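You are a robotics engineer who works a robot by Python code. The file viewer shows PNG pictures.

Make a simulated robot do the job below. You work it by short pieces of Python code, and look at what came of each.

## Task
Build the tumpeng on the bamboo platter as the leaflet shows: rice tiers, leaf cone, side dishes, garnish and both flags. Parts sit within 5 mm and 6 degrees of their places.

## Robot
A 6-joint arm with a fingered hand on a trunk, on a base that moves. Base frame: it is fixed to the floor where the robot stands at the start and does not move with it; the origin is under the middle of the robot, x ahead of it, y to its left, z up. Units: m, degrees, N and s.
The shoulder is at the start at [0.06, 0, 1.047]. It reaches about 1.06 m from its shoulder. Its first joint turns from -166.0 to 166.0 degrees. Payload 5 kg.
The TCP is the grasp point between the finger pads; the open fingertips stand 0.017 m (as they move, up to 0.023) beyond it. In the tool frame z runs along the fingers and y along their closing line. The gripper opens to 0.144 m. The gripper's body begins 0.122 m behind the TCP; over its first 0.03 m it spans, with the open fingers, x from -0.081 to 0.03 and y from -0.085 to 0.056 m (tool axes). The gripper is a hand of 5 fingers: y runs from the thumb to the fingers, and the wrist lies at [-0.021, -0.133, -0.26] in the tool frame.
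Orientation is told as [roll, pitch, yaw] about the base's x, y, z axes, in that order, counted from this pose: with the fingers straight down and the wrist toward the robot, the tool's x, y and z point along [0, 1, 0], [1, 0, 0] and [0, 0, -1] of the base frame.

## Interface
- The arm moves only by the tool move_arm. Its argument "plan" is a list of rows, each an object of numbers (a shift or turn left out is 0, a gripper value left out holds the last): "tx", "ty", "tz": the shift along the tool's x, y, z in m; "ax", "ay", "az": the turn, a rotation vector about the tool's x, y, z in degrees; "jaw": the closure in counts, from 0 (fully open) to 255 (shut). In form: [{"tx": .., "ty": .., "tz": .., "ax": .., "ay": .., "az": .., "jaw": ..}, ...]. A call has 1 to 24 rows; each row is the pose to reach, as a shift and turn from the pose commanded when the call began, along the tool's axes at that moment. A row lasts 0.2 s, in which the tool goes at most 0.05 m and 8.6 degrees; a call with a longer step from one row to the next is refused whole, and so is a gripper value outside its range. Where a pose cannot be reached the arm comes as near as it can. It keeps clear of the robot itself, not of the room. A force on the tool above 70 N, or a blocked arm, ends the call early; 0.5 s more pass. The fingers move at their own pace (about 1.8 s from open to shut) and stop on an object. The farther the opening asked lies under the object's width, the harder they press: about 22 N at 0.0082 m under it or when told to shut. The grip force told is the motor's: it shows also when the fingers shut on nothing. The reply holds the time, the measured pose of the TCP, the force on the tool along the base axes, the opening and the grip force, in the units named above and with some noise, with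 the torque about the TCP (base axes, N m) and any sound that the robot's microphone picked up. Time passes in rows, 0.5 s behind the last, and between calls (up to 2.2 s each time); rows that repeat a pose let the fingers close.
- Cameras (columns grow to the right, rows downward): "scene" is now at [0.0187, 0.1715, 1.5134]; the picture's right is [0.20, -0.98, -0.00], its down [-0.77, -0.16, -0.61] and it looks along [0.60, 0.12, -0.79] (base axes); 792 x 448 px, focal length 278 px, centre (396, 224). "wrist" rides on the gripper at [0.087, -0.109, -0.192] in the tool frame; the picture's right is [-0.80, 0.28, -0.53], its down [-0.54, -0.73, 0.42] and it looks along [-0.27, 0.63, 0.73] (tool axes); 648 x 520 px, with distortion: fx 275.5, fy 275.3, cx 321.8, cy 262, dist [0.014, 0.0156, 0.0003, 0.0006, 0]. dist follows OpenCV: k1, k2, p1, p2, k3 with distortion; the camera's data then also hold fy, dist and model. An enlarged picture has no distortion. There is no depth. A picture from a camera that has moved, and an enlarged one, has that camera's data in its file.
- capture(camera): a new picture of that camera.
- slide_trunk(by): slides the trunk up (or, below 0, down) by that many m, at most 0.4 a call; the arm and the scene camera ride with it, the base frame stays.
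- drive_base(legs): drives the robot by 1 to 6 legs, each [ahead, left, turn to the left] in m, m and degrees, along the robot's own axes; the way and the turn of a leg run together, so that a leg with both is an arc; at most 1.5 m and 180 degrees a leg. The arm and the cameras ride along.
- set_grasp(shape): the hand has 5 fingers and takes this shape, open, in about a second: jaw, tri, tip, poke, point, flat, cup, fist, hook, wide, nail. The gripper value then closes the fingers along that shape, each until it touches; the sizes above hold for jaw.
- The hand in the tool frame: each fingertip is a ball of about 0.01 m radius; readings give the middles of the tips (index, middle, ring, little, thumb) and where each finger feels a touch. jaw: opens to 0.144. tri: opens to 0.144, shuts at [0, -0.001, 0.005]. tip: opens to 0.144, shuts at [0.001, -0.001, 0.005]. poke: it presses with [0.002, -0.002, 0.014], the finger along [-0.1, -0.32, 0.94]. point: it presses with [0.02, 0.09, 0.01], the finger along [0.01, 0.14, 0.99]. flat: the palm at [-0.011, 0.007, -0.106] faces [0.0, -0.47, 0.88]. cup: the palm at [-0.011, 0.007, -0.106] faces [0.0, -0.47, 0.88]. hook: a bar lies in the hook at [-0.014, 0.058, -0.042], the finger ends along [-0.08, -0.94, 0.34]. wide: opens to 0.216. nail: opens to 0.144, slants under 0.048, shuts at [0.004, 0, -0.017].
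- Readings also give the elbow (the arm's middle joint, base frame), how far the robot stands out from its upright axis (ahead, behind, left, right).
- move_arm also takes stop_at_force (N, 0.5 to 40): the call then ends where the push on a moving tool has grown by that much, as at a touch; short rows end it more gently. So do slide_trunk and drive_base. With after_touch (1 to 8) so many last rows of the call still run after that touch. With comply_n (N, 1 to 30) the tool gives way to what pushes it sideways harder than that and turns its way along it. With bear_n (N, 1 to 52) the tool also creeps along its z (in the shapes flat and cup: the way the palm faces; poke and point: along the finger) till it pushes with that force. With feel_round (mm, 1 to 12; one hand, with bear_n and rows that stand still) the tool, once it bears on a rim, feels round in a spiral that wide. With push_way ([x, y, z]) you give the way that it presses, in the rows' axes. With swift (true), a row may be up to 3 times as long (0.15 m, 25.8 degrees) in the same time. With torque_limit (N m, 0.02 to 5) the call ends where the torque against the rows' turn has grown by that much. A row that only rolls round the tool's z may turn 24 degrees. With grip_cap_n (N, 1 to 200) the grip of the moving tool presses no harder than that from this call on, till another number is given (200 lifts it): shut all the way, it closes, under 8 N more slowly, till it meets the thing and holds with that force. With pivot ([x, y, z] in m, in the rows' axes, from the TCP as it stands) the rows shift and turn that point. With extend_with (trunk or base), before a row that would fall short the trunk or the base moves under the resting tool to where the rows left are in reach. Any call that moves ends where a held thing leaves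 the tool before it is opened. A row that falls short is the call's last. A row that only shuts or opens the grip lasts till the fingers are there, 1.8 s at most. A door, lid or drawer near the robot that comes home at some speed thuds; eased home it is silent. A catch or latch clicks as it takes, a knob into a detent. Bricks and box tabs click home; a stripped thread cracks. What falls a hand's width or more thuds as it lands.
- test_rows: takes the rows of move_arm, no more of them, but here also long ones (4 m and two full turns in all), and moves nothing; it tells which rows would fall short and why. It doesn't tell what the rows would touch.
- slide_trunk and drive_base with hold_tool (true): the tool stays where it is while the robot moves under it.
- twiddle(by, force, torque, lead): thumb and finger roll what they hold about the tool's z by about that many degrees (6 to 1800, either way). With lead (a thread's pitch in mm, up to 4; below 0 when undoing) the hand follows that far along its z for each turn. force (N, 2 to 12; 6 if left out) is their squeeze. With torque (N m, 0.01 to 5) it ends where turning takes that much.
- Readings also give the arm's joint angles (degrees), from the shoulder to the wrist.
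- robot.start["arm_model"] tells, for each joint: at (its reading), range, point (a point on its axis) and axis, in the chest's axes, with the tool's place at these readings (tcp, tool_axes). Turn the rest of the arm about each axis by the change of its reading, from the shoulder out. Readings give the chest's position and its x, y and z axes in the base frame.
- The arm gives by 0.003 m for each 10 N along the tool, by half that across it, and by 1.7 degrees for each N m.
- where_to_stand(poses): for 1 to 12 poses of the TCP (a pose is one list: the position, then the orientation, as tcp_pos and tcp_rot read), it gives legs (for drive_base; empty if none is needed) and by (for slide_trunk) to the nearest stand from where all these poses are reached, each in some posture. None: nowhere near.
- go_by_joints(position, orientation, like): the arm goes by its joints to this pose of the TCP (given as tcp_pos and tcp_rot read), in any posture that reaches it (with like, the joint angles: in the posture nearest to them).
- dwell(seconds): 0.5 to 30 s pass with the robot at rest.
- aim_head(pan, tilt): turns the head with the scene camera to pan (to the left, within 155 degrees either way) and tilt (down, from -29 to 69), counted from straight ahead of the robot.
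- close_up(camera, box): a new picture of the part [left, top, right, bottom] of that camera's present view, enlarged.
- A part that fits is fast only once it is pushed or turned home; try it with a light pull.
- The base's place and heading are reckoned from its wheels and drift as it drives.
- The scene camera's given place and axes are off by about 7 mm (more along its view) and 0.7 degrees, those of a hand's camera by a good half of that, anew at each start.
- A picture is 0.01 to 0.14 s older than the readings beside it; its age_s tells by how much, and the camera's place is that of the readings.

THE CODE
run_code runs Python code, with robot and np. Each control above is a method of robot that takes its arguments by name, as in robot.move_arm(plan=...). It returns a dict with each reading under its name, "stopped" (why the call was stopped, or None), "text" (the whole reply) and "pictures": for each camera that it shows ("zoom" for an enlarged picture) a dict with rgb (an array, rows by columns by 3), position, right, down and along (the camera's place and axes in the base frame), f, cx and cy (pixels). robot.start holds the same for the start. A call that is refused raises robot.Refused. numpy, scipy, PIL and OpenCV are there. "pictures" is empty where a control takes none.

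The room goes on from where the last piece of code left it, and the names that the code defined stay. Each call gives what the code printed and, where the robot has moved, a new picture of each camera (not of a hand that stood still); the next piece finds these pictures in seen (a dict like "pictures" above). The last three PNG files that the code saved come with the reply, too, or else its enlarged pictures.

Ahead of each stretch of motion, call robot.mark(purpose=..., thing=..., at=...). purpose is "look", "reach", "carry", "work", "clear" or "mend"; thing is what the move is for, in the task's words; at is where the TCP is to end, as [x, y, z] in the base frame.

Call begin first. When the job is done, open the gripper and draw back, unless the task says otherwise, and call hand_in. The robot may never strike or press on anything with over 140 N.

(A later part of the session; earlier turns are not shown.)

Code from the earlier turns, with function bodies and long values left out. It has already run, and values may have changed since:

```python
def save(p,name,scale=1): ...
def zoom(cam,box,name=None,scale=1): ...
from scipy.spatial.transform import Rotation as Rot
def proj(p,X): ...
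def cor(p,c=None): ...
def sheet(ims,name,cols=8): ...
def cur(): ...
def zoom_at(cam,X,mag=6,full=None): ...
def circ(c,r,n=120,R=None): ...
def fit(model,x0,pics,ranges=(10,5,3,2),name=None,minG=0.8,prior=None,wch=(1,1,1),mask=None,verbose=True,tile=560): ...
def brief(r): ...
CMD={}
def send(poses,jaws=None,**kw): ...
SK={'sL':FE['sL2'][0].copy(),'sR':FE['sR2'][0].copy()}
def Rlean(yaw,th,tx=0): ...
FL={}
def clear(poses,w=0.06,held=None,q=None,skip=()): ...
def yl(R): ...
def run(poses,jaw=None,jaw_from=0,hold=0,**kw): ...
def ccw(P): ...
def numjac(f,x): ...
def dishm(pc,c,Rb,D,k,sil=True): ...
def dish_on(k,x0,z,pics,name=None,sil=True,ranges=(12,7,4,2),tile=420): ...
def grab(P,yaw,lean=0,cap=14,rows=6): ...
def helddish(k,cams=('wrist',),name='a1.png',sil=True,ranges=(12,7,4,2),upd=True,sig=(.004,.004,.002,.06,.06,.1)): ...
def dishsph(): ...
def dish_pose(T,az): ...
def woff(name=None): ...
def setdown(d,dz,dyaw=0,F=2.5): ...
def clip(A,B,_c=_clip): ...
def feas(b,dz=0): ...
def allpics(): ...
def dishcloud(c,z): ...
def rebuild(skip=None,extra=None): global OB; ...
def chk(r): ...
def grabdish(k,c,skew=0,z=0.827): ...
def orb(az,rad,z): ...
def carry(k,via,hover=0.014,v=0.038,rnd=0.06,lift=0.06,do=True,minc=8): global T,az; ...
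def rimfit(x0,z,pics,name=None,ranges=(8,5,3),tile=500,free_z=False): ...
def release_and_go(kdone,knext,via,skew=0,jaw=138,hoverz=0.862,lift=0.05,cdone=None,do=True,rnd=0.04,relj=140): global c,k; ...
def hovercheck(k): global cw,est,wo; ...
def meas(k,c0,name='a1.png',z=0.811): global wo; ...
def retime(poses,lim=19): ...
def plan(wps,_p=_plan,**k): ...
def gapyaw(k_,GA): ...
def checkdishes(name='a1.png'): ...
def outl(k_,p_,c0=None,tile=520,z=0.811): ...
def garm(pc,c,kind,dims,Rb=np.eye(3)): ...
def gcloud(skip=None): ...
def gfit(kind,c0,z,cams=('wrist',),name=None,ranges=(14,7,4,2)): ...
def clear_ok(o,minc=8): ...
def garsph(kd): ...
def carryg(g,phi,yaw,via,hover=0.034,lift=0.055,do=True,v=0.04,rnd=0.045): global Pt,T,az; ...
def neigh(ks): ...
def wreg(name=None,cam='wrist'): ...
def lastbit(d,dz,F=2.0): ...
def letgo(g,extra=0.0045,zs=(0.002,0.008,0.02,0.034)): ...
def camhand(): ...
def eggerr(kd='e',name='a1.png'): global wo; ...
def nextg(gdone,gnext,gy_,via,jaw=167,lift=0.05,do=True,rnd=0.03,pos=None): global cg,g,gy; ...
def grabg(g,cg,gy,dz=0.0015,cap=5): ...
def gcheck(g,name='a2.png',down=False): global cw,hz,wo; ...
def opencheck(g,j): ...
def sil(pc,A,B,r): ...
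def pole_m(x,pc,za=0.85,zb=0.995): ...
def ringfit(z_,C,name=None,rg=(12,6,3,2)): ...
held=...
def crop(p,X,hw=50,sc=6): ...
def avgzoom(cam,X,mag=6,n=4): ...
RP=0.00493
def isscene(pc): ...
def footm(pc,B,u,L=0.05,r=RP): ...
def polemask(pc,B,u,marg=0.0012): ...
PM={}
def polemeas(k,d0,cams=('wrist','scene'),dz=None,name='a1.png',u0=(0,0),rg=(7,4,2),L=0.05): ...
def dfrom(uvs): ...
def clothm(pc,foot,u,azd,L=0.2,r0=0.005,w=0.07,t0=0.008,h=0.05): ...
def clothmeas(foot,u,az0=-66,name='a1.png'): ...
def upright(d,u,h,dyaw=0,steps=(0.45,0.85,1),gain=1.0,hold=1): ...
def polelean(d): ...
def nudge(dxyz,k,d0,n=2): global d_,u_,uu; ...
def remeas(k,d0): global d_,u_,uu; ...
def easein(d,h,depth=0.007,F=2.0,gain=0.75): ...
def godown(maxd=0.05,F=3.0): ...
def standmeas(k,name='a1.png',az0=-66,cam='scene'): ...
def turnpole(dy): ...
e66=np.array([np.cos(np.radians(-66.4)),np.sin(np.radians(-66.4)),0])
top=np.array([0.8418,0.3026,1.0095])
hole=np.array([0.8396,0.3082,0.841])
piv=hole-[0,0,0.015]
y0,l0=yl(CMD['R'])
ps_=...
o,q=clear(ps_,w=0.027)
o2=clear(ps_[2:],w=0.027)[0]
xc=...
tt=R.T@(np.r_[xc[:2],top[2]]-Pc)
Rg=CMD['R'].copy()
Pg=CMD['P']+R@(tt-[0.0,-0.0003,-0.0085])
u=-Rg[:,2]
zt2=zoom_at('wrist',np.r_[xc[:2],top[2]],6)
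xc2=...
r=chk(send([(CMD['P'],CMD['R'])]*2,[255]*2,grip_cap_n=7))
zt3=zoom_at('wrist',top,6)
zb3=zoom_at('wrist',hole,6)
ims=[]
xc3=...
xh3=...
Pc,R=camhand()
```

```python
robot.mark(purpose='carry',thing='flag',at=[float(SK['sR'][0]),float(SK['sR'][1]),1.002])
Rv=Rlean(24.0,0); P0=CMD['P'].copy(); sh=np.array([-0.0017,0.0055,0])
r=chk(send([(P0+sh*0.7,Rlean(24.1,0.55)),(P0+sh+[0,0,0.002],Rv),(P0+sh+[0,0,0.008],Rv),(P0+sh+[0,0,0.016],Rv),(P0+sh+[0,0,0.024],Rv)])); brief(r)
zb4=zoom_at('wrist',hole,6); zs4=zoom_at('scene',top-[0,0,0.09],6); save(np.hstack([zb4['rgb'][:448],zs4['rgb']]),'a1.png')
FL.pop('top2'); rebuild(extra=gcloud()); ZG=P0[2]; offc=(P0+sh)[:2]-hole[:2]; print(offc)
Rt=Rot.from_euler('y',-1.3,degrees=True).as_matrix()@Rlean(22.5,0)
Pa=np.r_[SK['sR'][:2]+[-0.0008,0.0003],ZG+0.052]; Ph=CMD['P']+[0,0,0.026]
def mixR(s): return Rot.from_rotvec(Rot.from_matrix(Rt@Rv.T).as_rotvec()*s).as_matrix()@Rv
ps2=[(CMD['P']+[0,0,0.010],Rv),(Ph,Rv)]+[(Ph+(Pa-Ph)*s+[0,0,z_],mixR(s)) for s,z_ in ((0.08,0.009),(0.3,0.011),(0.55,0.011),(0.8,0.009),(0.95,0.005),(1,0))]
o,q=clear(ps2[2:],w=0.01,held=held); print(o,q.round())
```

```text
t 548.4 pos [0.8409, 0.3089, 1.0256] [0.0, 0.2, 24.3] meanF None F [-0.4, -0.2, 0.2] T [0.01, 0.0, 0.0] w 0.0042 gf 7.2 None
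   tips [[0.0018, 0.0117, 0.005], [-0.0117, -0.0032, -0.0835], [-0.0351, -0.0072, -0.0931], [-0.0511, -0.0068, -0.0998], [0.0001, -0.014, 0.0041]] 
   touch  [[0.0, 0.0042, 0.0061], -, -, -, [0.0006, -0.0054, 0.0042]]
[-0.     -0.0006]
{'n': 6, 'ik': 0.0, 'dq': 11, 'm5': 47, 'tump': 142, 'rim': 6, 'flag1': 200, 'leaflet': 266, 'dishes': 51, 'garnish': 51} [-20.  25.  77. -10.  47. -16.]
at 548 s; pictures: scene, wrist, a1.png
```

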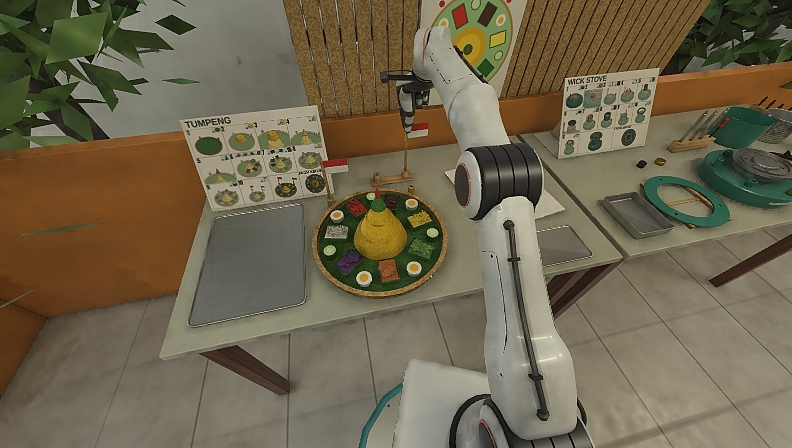

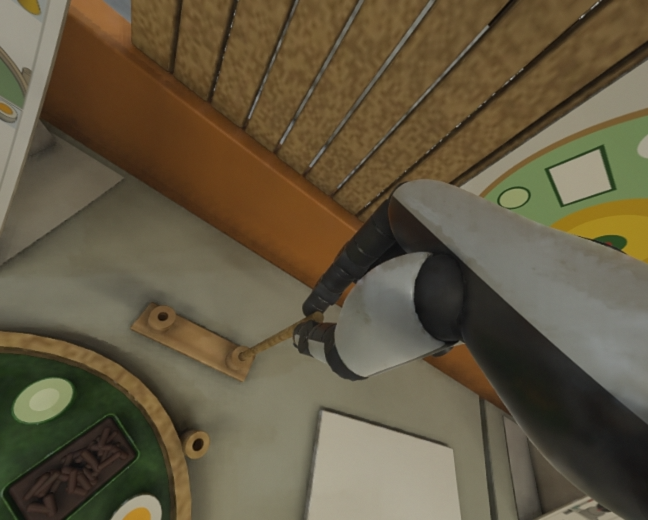

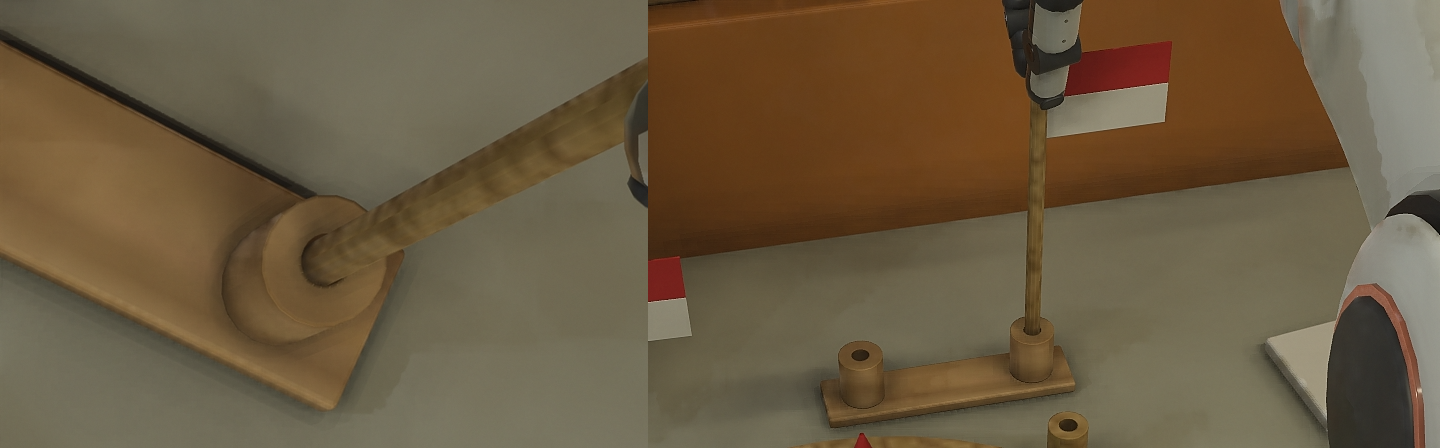

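```python
r=chk(run(ps2,hold=3)); brief(r)
Bp=np.r_[SK['sR'][:2],0.86]
zw=avgzoom('wrist',Bp); zs=avgzoom('scene',Bp)
save(np.hstack([crop(zw,Bp,60,6),crop(zs,Bp,36,10)]),'a2.png')
d_,u_=polemeas('sR',np.array([0,0,0.013]),rg=(14,8,4,2))
```

```text
t 550.7 pos [0.7467, 0.2709, 1.0539] [-0.3, -1.0, 22.8] meanF  [-0.08, 0.05, -0.37] F [-0.1, 0.6, -0.4] T [-0.01, 0.04, 0.02] w 0.0052 gf 7.4 None
   tips [[0.0018, 0.0117, 0.005], [-0.0117, -0.0032, -0.0835], [-0.0356, -0.0066, -0.0928], [-0.0527, -0.0071, -0.0992], [0.0014, -0.0138, 0.0037]] 
   touch  [[0.0001, 0.0049, 0.006], -, -, -, [0.0002, -0.0047, 0.0041]]
ring-map mm {'wrist': array([0.7, 0.9]), 'scene': array([-0. , -0.3])} foot-hole mm [-5.47 -0.83 19.57] lean deg [1.68 0.3 ]
at 551 s; pictures: scene, wrist, a2.png, a1.png
```

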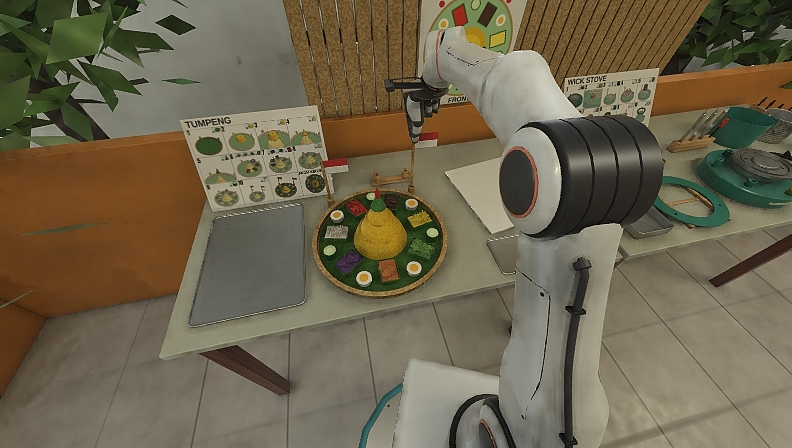

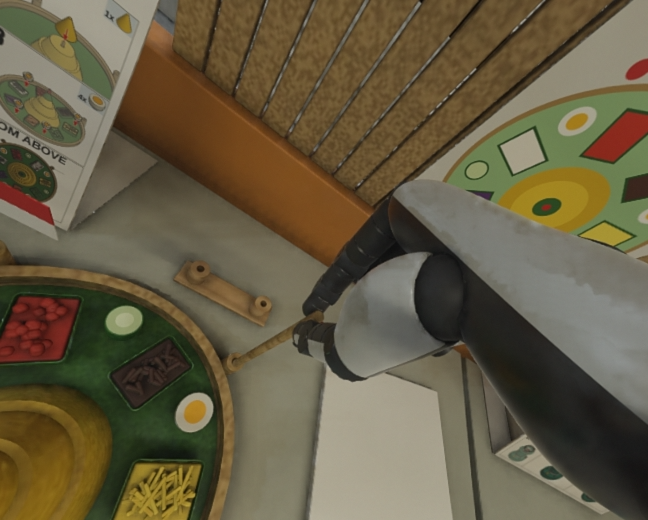

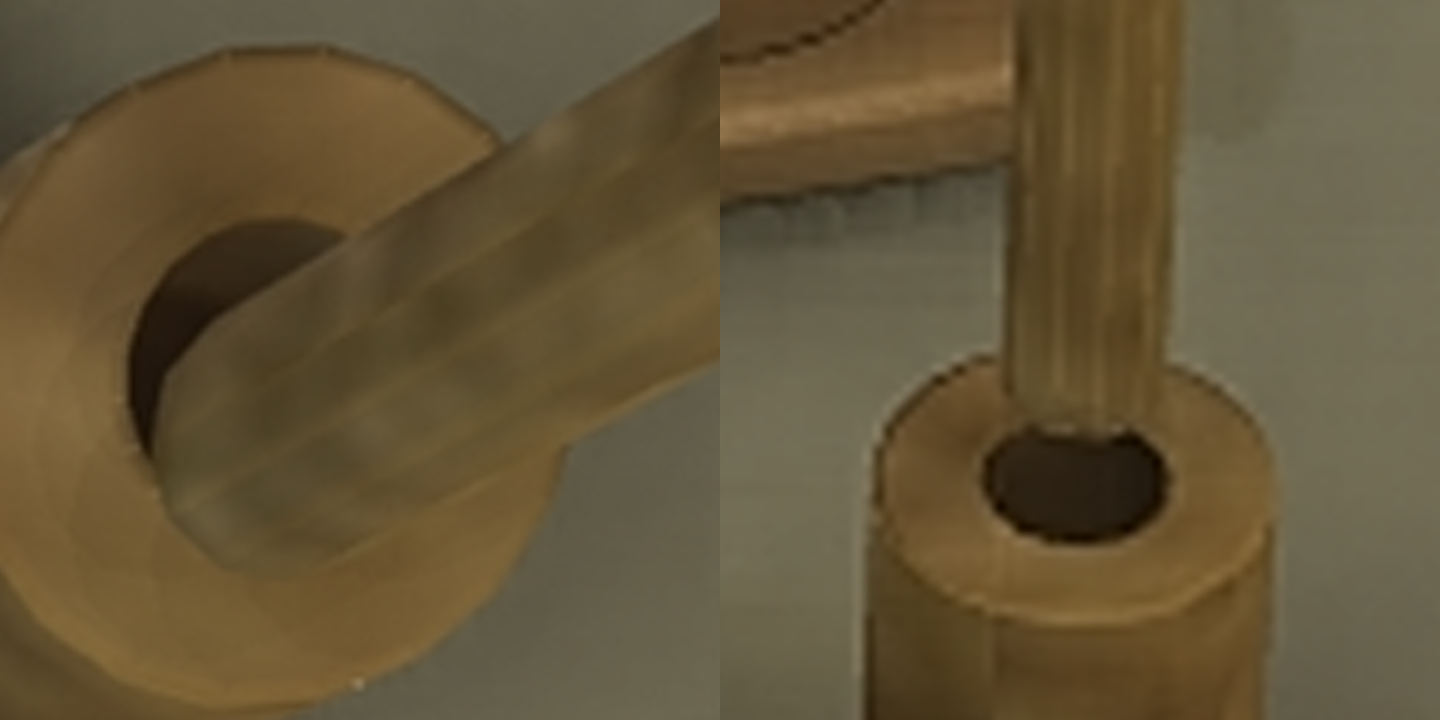

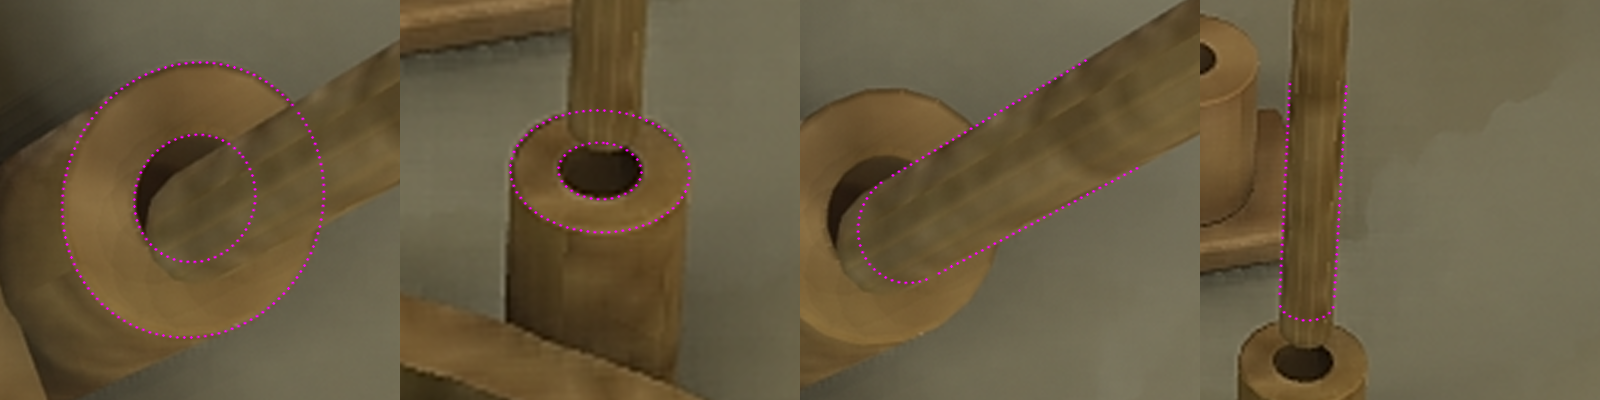

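```python
d_,u_=polemeas('sR',np.array([-0.0055,-0.0008,0.0135]),u0=u_,rg=(4,3,2)); d_,u_=polemeas('sR',d_,u0=u_,rg=(2,1.5),L=0.1); uu=polelean(d_)
xcl=clothmeas(PM['CC']['scene']+d_,uu,name='a2.png')
```

```text
ring-map mm {'wrist': array([0.7, 0.9]), 'scene': array([-0. , -0.3])} foot-hole mm [-5.54 -0.92 13.08] lean deg [1.24 0.42]
ring-map mm {'wrist': array([0.7, 0.9]), 'scene': array([-0. , -0.3])} foot-hole mm [-5.62 -0.94 13.18] lean deg [1.54 0.44]
foot in tool [  2.25  -9.02 188.67] lean [1.88 0.19]
cloth az -67.8 want -66.3 L,w [0.2013 0.0696]
at 551 s; pictures: a1.png, a2.png
```

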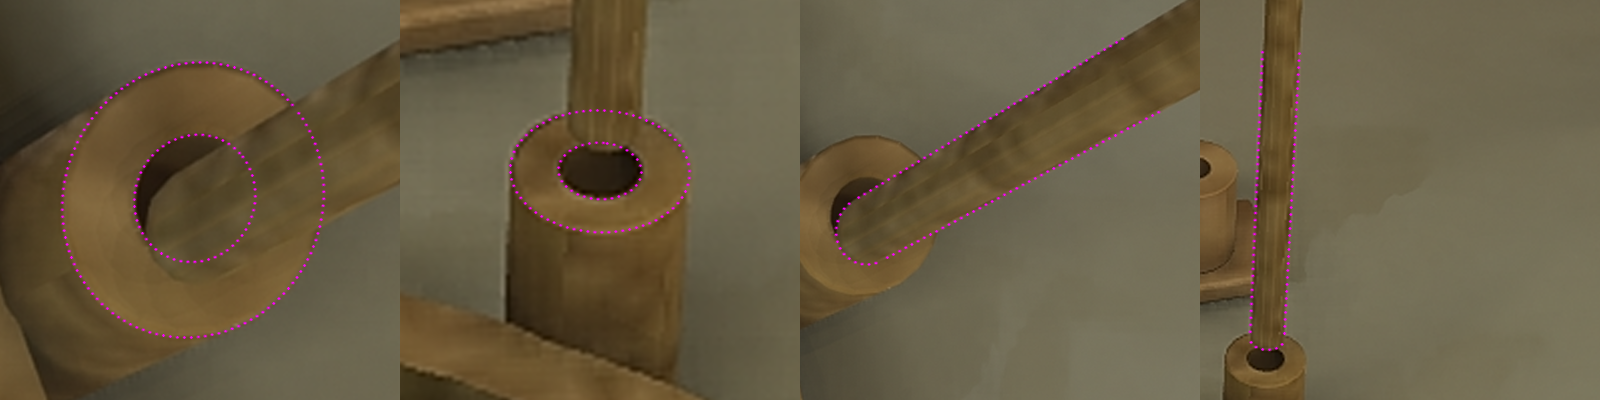

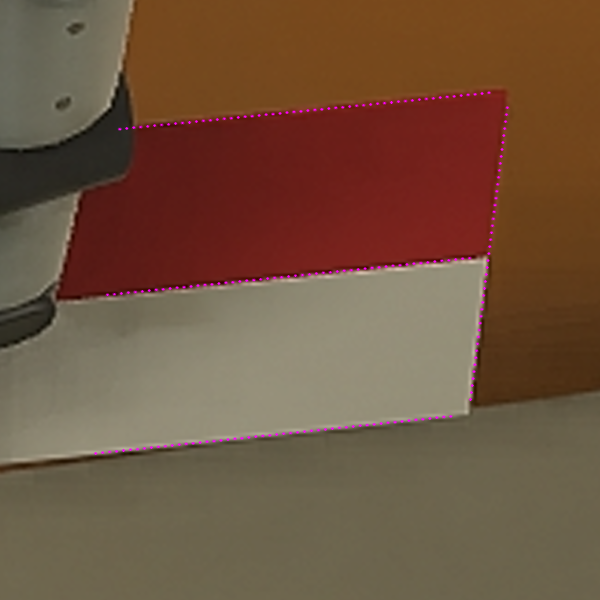

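```python
um=np.array([np.radians(1.75),np.radians(0.28),1.0]); um/=np.linalg.norm(um)
r=upright(d_,um,0.003,1.0,steps=(0.35,0.7,0.92,1),hold=4)
d_,u_=polemeas('sR',np.array([0,0,0.003]),rg=(6,4,2)); remeas('sR',np.r_[d_[:2],max(d_[2],0.002)])
```

```text
t 552.4 pos [0.746, 0.2702, 1.0437] [-0.9, -2.7, 23.4] meanF  [0.0, 0.14, -0.08] F [0.3, 0.0, 0.3] T [-0.03, 0.02, 0.02] w 0.0052 gf 7.5 None
   tips [[0.0018, 0.0117, 0.005], [-0.0117, -0.0032, -0.0835], [-0.0356, -0.0066, -0.0928], [-0.0527, -0.0071, -0.0992], [0.0014, -0.0138, 0.0037]] 
   touch  [[0.0007, 0.005, 0.006], -, -, -, [-0.0002, -0.0047, 0.004]]
ring-map mm {'wrist': array([0.7, 1.3]), 'scene': array([-0.3, -0.4])} foot-hole mm [-0.24 -0.44  3.96] lean deg [-0.06  0.42]
ring-map mm {'wrist': array([0.7, 1.3]), 'scene': array([-0.2, -0.4])} foot-hole mm [-0.25 -0.44  3.92] lean deg [-0.11  0.48]
foot in tool [  1.88  -8.92 187.9 ] lean [0.02 0.18]
at 552 s; pictures: scene, wrist, a1.png, a2.png
```

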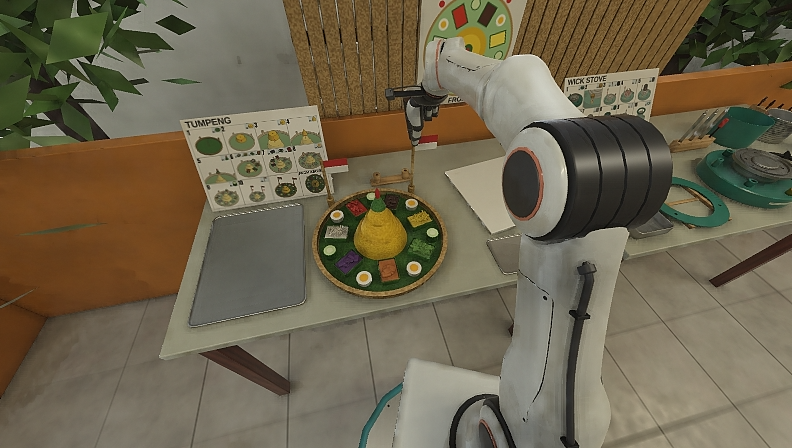

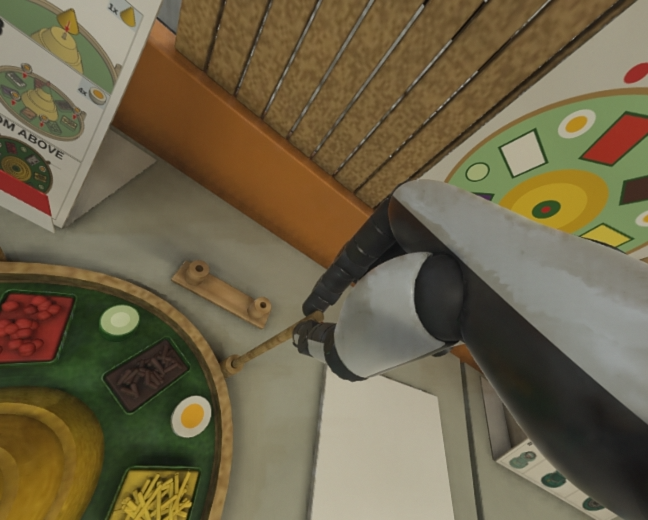

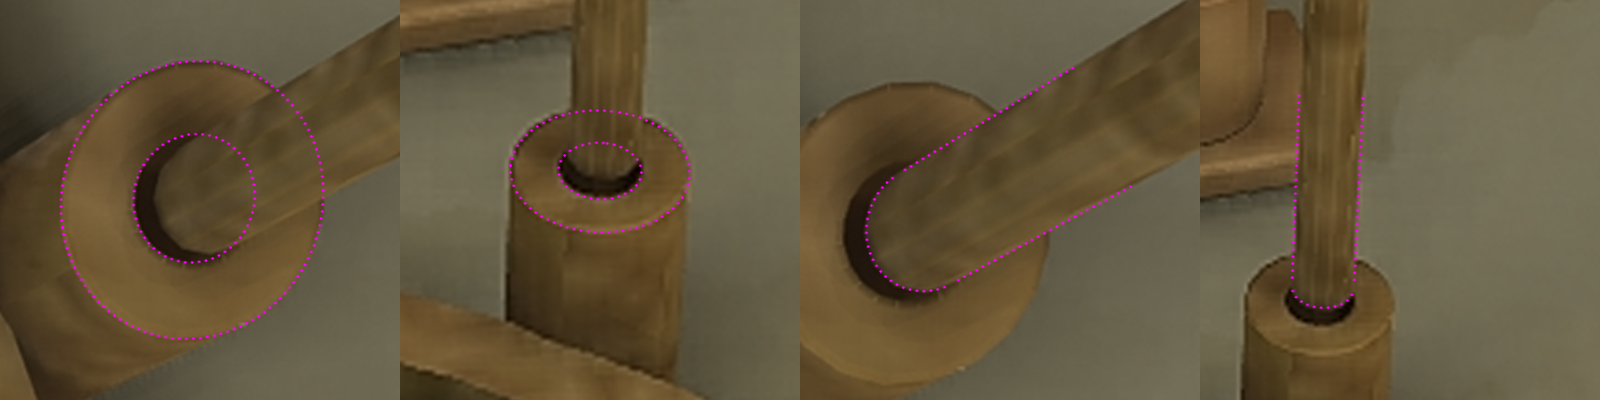

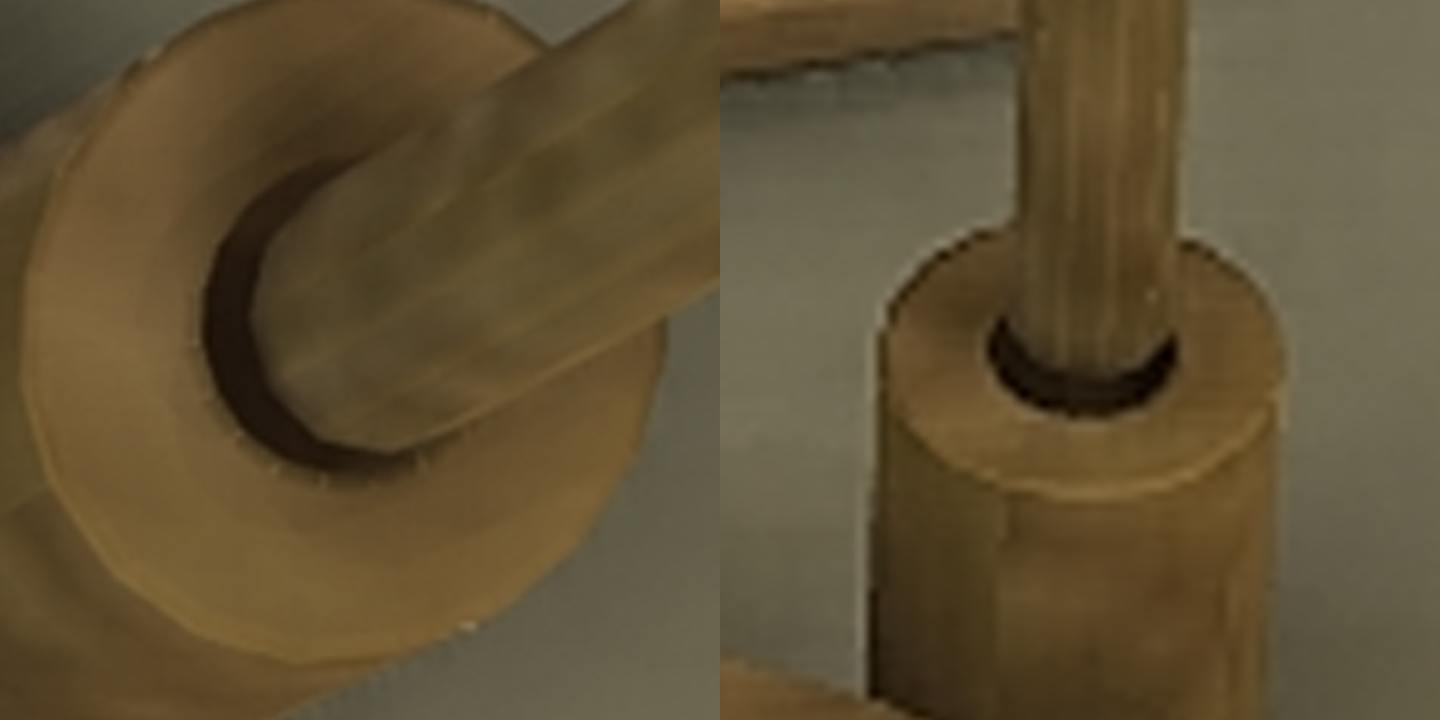

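```python
ZH=CMD['P'][2]-d_[2]
r=easein(d_,d_[2])
if not r['stopped']: r=godown()
zw=avgzoom('wrist',SK['sR']); zs=avgzoom('scene',SK['sR']); save(np.hstack([crop(zw,SK['sR'],60,6),crop(zs,SK['sR'],36,10)]),'a2.png')
if ZH-CMD['P'][2]>0.03: x=standmeas('sR')
```

```text
t 555.6 pos [0.7461, 0.2708, 1.0316] [-0.9, -2.7, 23.4] meanF None F [-0.5, 0.2, 0.1] T [0.01, 0.0, 0.01] w 0.0052 gf 7.4 None
   tips [[0.0018, 0.0117, 0.005], [-0.0117, -0.0032, -0.0835], [-0.0356, -0.0066, -0.0928], [-0.0527, -0.0071, -0.0992], [0.0014, -0.0138, 0.0037]] 
   touch  [[-0.0001, 0.005, 0.0061], -, -, -, [0.0005, -0.0056, 0.0044]]
went down 10.9
t 558.5 pos [0.7448, 0.2705, 1.0028] [-0.9, -2.7, 23.4] meanF None F [-0.6, -0.1, 1.2] T [-0.02, 0.0, 0.02] w 0.0038 gf 7.2 stopped in row 12: the force on the tool changed by as much as was asked; the commanded pose now lies on the row's line, as far along as the tool got
   tips [[0.0017, 0.0106, 0.0058], [-0.0117, -0.0032, -0.0835], [-0.0359, -0.0062, -0.0935], [-0.0527, -0.0071, -0.0992], [-0.0001, -0.0148, 0.0042]] 
   touch  [[0.0001, 0.0033, 0.0065], -, -, -, [0.0002, -0.0063, 0.0045]]
depth cmd 36.3
sR ring-map [-0.6 -0.4] lean -0.15 cloth az -67.9 want -66.3 top z 1.013 w 0.0702
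at 559 s; pictures: scene, wrist, a2.png, a1.png
```

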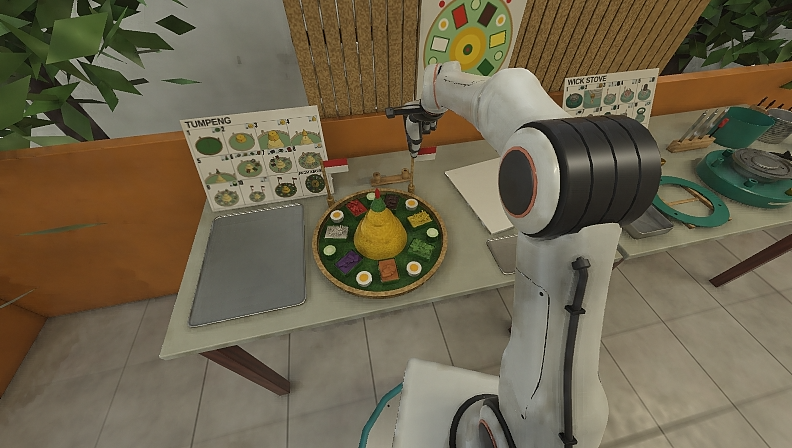

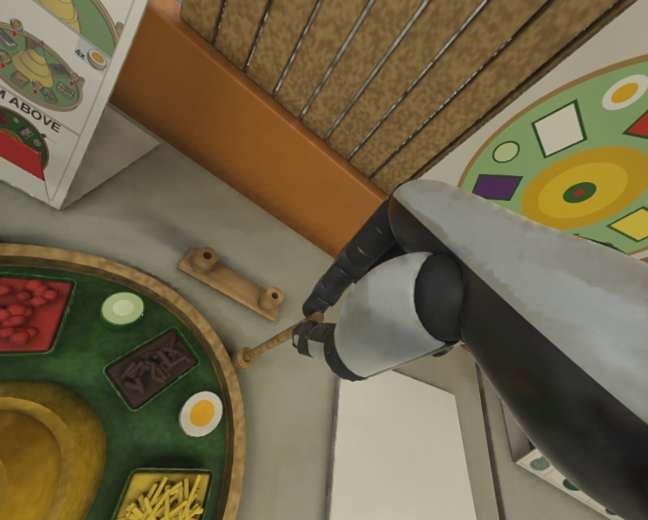

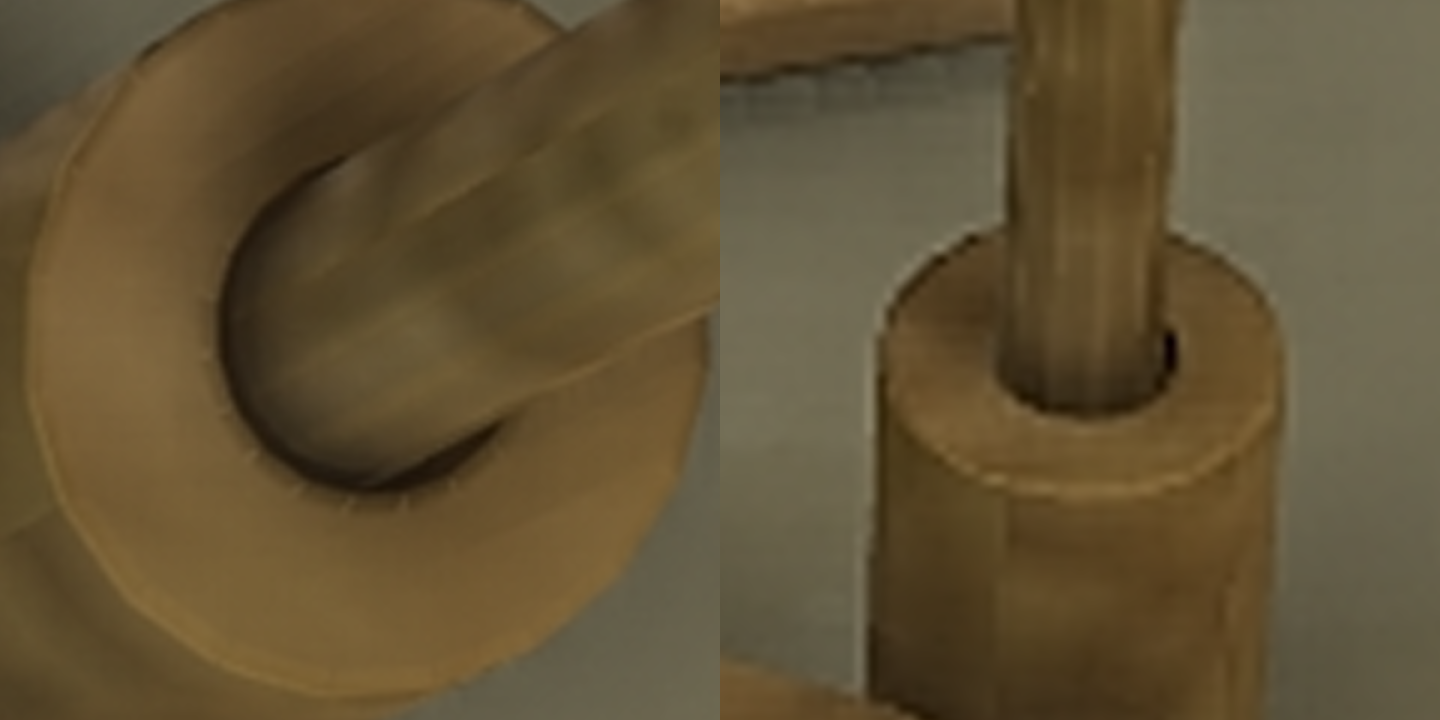

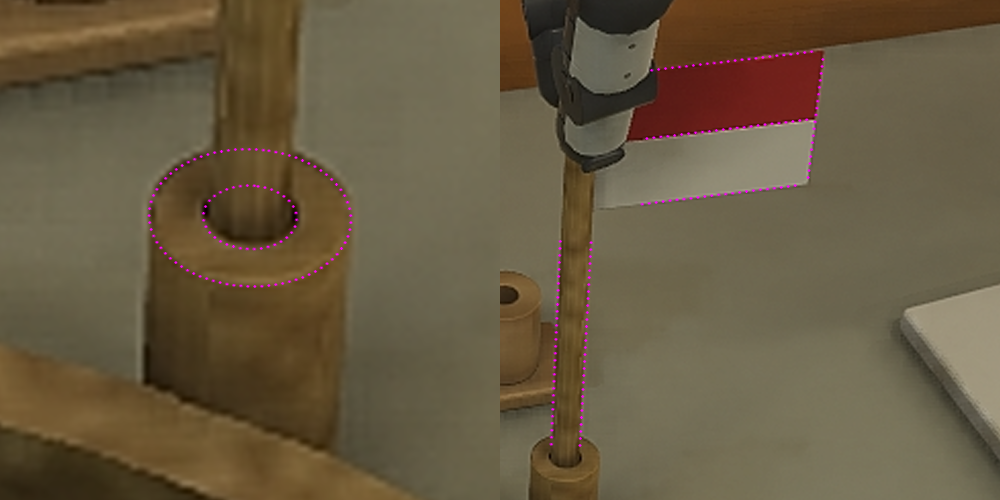

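```python
robot.mark(purpose='clear',thing='flag',at=[float(v_) for v_ in CMD['P']+[0,0,0.06]])
r=chk(send([(CMD['P'],CMD['R'])]*2,[212,212])); brief(r); x=standmeas('sR'); x=standmeas('sL','a2.png')
```

```text
t 560.4 pos [0.7449, 0.2706, 1.0027] [-0.9, -2.7, 23.4] meanF  [-0.07, 0.0, 0.3] F [0.1, 0.3, 0.8] T [0.02, -0.04, 0.03] w 0.0247 gf 0.0 None
   tips [[0.0009, 0.023, 0.0061], [-0.0116, -0.005, -0.0674], [-0.0352, -0.0096, -0.0788], [-0.0521, -0.0109, -0.0875], [-0.0004, -0.0227, 0.0046]] 
   touch None
sR ring-map [-0.4 -0.4] lean 1.4 cloth az -67.5 want -66.3 top z 1.0133 w 0.0702
sL ring-map [-0.3 -0.4] lean 0.69 cloth az -66.5 want -66.3 top z 1.0102 w 0.0701
at 560 s; pictures: scene, wrist, a1.png, a2.png
```

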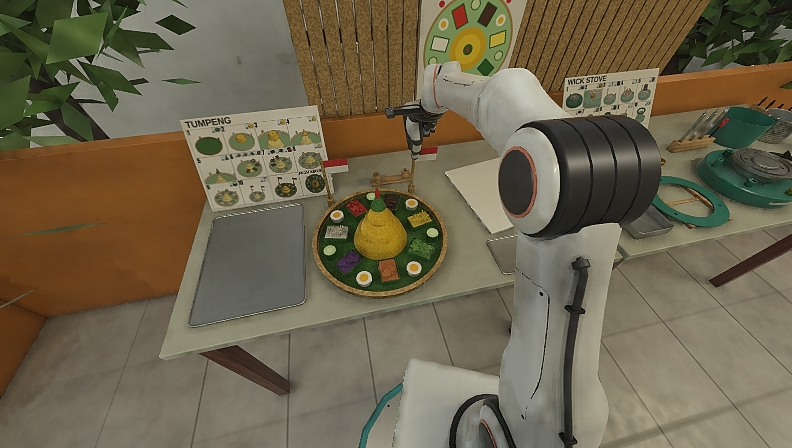

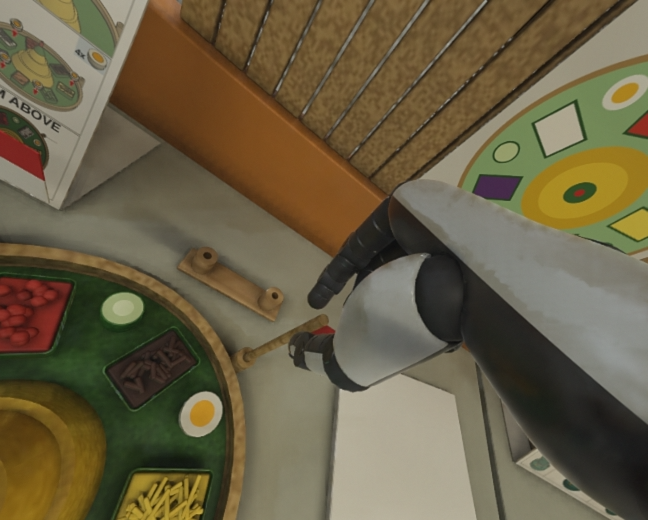

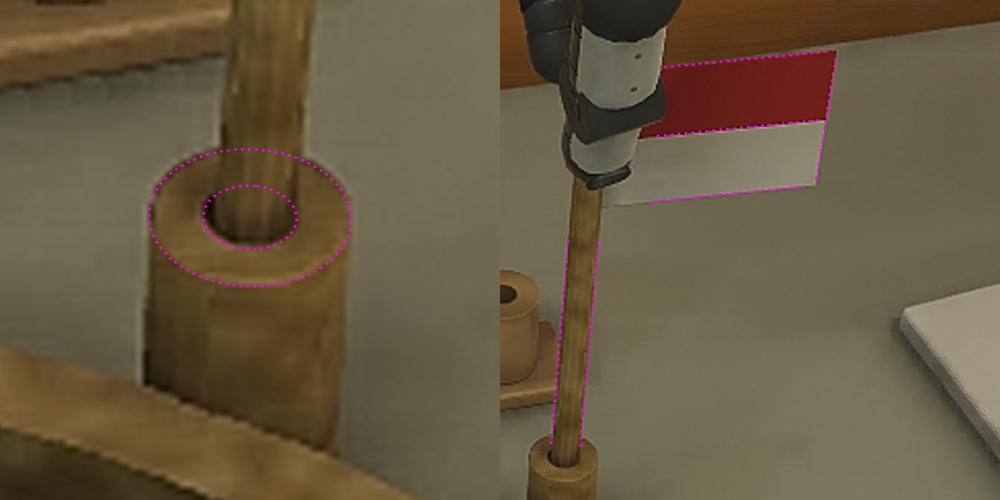

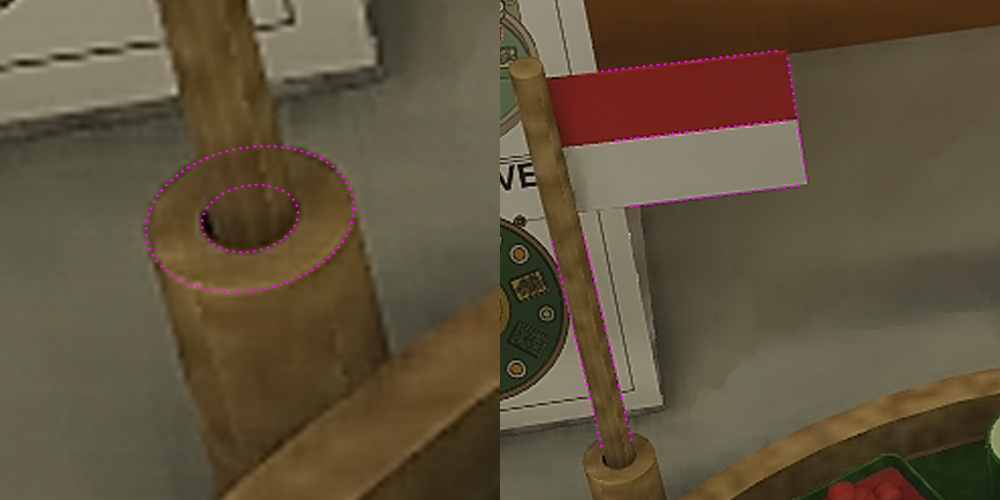

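```python
k='sR'; C=SK[k]; ims=[]
pw_r=avgzoom('wrist',C,6,2); pw_t=avgzoom('wrist',C+[0,0,0.16],6,2); ps_r=avgzoom('scene',C+[0,0,0.075],5,2)
CCk={}
for cm,p_ in (('wrist',pw_r),('scene',ps_r)):
    mk=polemask(cor(p_),C,[0,0,1]); CCk[cm]=np.r_[fit(lambda x,pc:[(proj(pc,circ([x[0],x[1],C[2]],r_,60)),True) for r_ in (0.00552,0.01193)],C[:2],[p_],ranges=(10,6,4,2) if cm=='wrist' else (4,2),mask=mk,verbose=False),C[2]]
def mj(x,pc):
    c=CCk['scene' if isscene(pc) else 'wrist']; u=np.array([x[0],x[1],1.]); u/=np.linalg.norm(u); mouth=c+[x[4],x[5],0]; foot=mouth+u*(x[2]-0.2)
    if isscene(pc): return sil(pc,mouth+u*0.005,mouth+u*0.095,RP)+clothm(pc,foot,u,x[3])
    return sil(pc,mouth+u*0.005,mouth+u*0.09,RP)+[(proj(pc,circ(mouth+u*x[2],RP,60)),True)]
x=fit(mj,[0.012,-0.02,0.162,-67,0,0],[pw_r,pw_t,ps_r],ranges=(12,7,4,2),name=ims,tile=500,prior=lambda x:x[4:]/0.0003); sheet(ims,'a1.png',3)
print('lean',np.degrees(x[:2]),'above mouth',x[2],'az',x[3],x[4:]*1000)
```

```text
[ -0.0384  -0.0119   0.1648 -68.8752   0.003   -0.0012] n 436 inl 0.87
lean [-2.1992 -0.6799] above mouth 0.16475391868180755 az -68.8751756387746 [ 3.035  -1.1648]
at 560 s; pictures: a1.png
```

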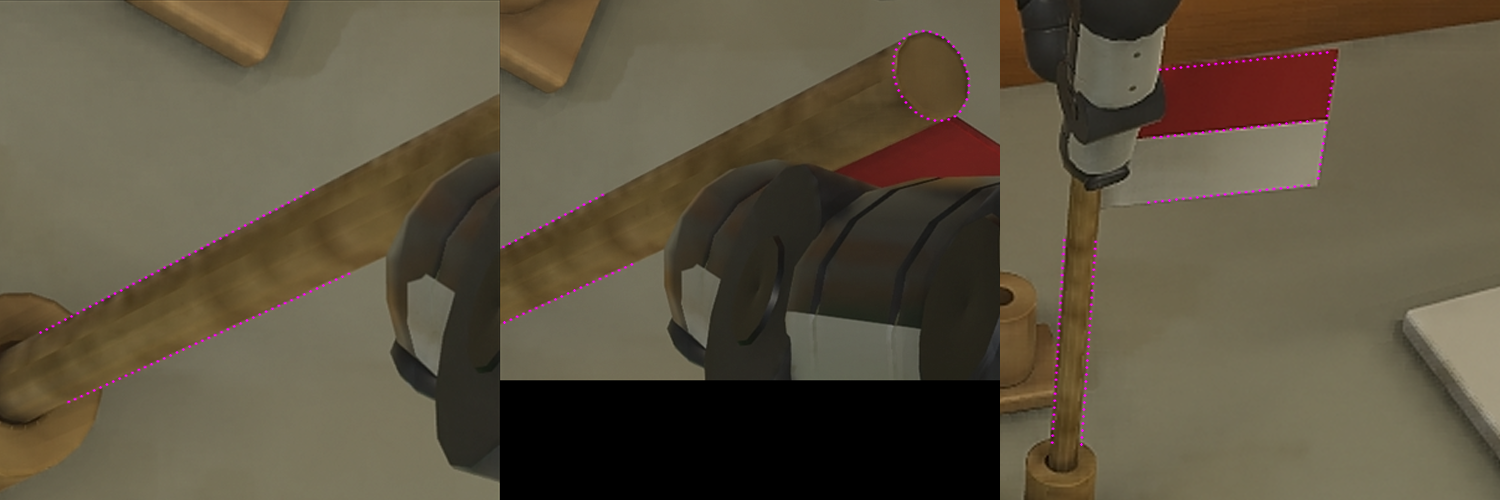

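```python
ims=[]; print(CCk)
mk=polemask(cor(pw_r),C,[0.01,-0.02,1])
for c0 in (C[:2],C[:2]+[-0.003,0.002]):
    c=fit(lambda x,pc:[(proj(pc,circ([x[0],x[1],C[2]],r_,60)),True) for r_ in (0.00552,0.01193)],c0,[pw_r],ranges=(10,6,4,2),mask=mk,name=ims,tile=500)
def mj(x,pc):
    c=CCk['scene' if isscene(pc) else 'wrist']; u=np.array([x[0],x[1],1.]); u/=np.linalg.norm(u); mouth=c+[0.0002,-0.0004,0]; foot=mouth+u*(x[2]-0.2)
    if isscene(pc): return sil(pc,mouth+u*0.005,mouth+u*0.095,RP)+clothm(pc,foot,u,x[3])
    return sil(pc,mouth+u*0.005,mouth+u*0.09,RP)+[(proj(pc,circ(mouth+u*x[2],RP,60)),True)]
CCk['wrist']=np.r_[c,C[2]]
x=fit(mj,[0.012,-0.02,0.162,-67],[pw_r,pw_t,ps_r],ranges=(12,7,4,2),name=ims,tile=500); sheet(ims,'a1.png',3)
print('lean',np.degrees(x[:2]),'above mouth',x[2],'az',x[3]); print(camhand()[0],cur()[0],CMD['P'])
```

```text
{'wrist': array([0.748 , 0.2697, 0.8501]), 'scene': array([0.7464, 0.2689, 0.8501])}
[0.748  0.2697] n 96 inl 0.93
[0.7416 0.2715] n 54 inl 0.63
[  0.0362  -0.0336   0.1608 -65.0987] n 390 inl 0.66
lean [ 2.0715 -1.9246] above mouth 0.16080029680161387 az -65.09868836794551
[0.7468 0.2701 1.0007] [0.7449 0.2706 1.0027] [0.7448 0.2705 1.0028]
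at 560 s; pictures: a1.png
```

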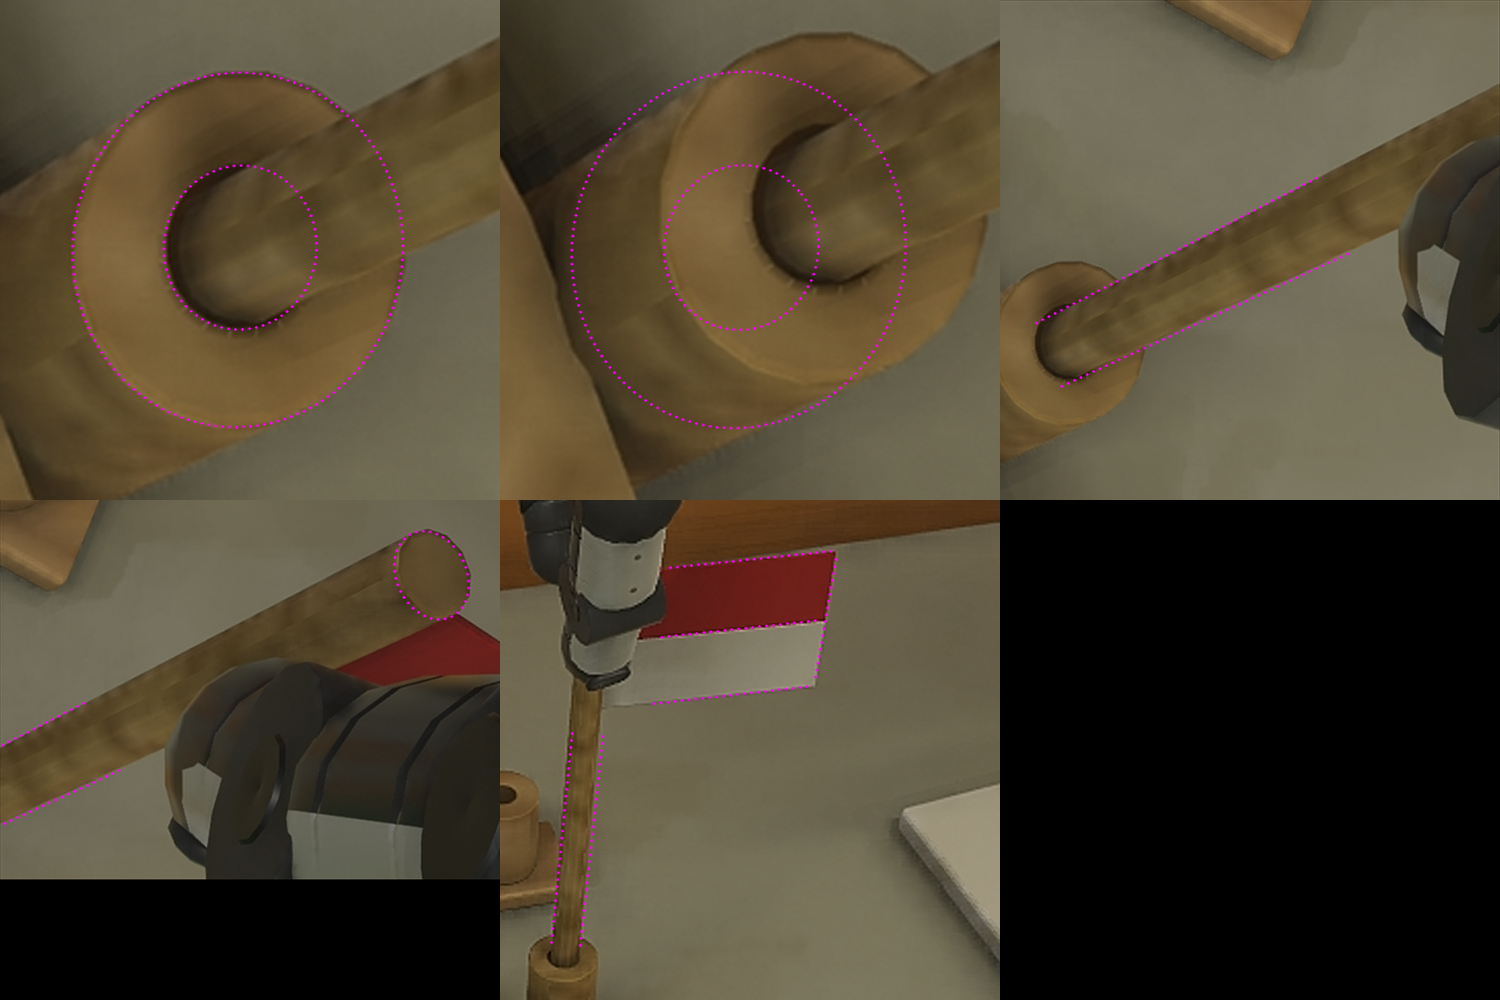

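```python
CCk['wrist']=np.array([0.7480,0.2697,0.8501]); ims=[]
x=fit(mj,[0.012,-0.02,0.162,-67],[pw_r,pw_t,ps_r],ranges=(12,7,4,2),name=ims,tile=500); sheet(ims,'a1.png',3)
print('lean',np.degrees(x[:2]),'above mouth',x[2],'az',x[3])
```

```text
[  0.0076  -0.0244   0.1634 -67.3335] n 392 inl 0.98
lean [ 0.4367 -1.3967] above mouth 0.1633544919491632 az -67.33349449969703
at 560 s; pictures: a1.png
```

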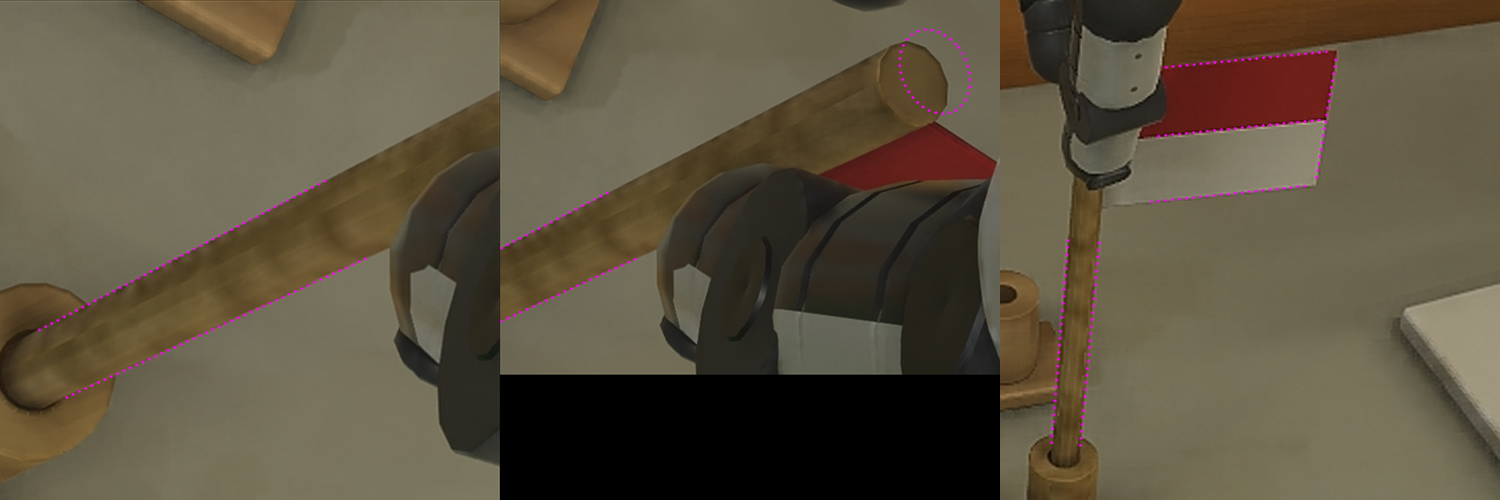

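```python
FL['top2']=np.r_[SK['sR'][:2],1.013]+e66*0.0045; FL['h2']=SK['sR'].copy(); FL['c2t']=FL['top2']+e66*0.075-[0,0,0.009]; FL['c2b']=FL['c2t']-[0,0,0.05]
rebuild(extra=gcloud()); Pe=np.array([0.60,0.02,1.09]); P0=CMD['P'].copy(); Ra=CMD['R'].copy(); Re=Rlean(10,0)
def mixR2(s): return Rot.from_rotvec(Rot.from_matrix(Re@Ra.T).as_rotvec()*s).as_matrix()@Ra
Pu=P0+[0,0,0.065]
ps_=[(P0+[0,0,z_],Ra) for z_ in (0.008,0.028,0.055)]+[(Pu+(Pe-Pu)*s+[0,0,0.004*np.sin(np.pi*s)],mixR2(s)) for s in (0.06,0.19,0.34,0.49,0.64,0.78,0.9,0.97,1)]
o,q=clear(ps_,w=0.027); o2=clear(ps_[4:],w=0.144)[0]; print(o,o2,q.round())
if o['ik']<0.5 and clear_ok(o2) and o['flag2']>3:
    robot.mark(purpose='clear',thing='flag',at=[float(v_) for v_ in Pe])
    r=chk(run(ps_,jaw=0,jaw_from=4,hold=0,grip_cap_n=200)); brief(r)
    save(zoom('scene',[295,120,465,305])['rgb'],'a1.png')
```

```text
{'n': 12, 'ik': 0.0, 'dq': 6, 'm5': 38, 'tump': 156, 'rim': 145, 'flag1': 195, 'flag2': 11, 'leaflet': 285, 'dishes': 159, 'garnish': 159} {'n': 8, 'ik': 0.0, 'dq': 9, 'm5': 45, 'tump': 167, 'rim': 215, 'flag1': 243, 'flag2': 59, 'leaflet': 338, 'dishes': 211, 'garnish': 224} [  3.  -7. 110.  -1.  48. -32.]
t 563.8 pos [0.6028, 0.0183, 1.0882] [0.0, -0.1, 10.3] meanF None F [-0.2, -0.5, 0.4] T [0.01, 0.01, -0.02] w 0.1383 gf 0.1 None
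   tips [[0.0002, 0.0806, 0.0039], [-0.0121, -0.0052, -0.0675], [-0.0352, -0.0096, -0.0788], [-0.0525, -0.0118, -0.088], [-0.0013, -0.0827, 0.003]] 
   touch None
at 564 s; pictures: scene, wrist, a1.png
```

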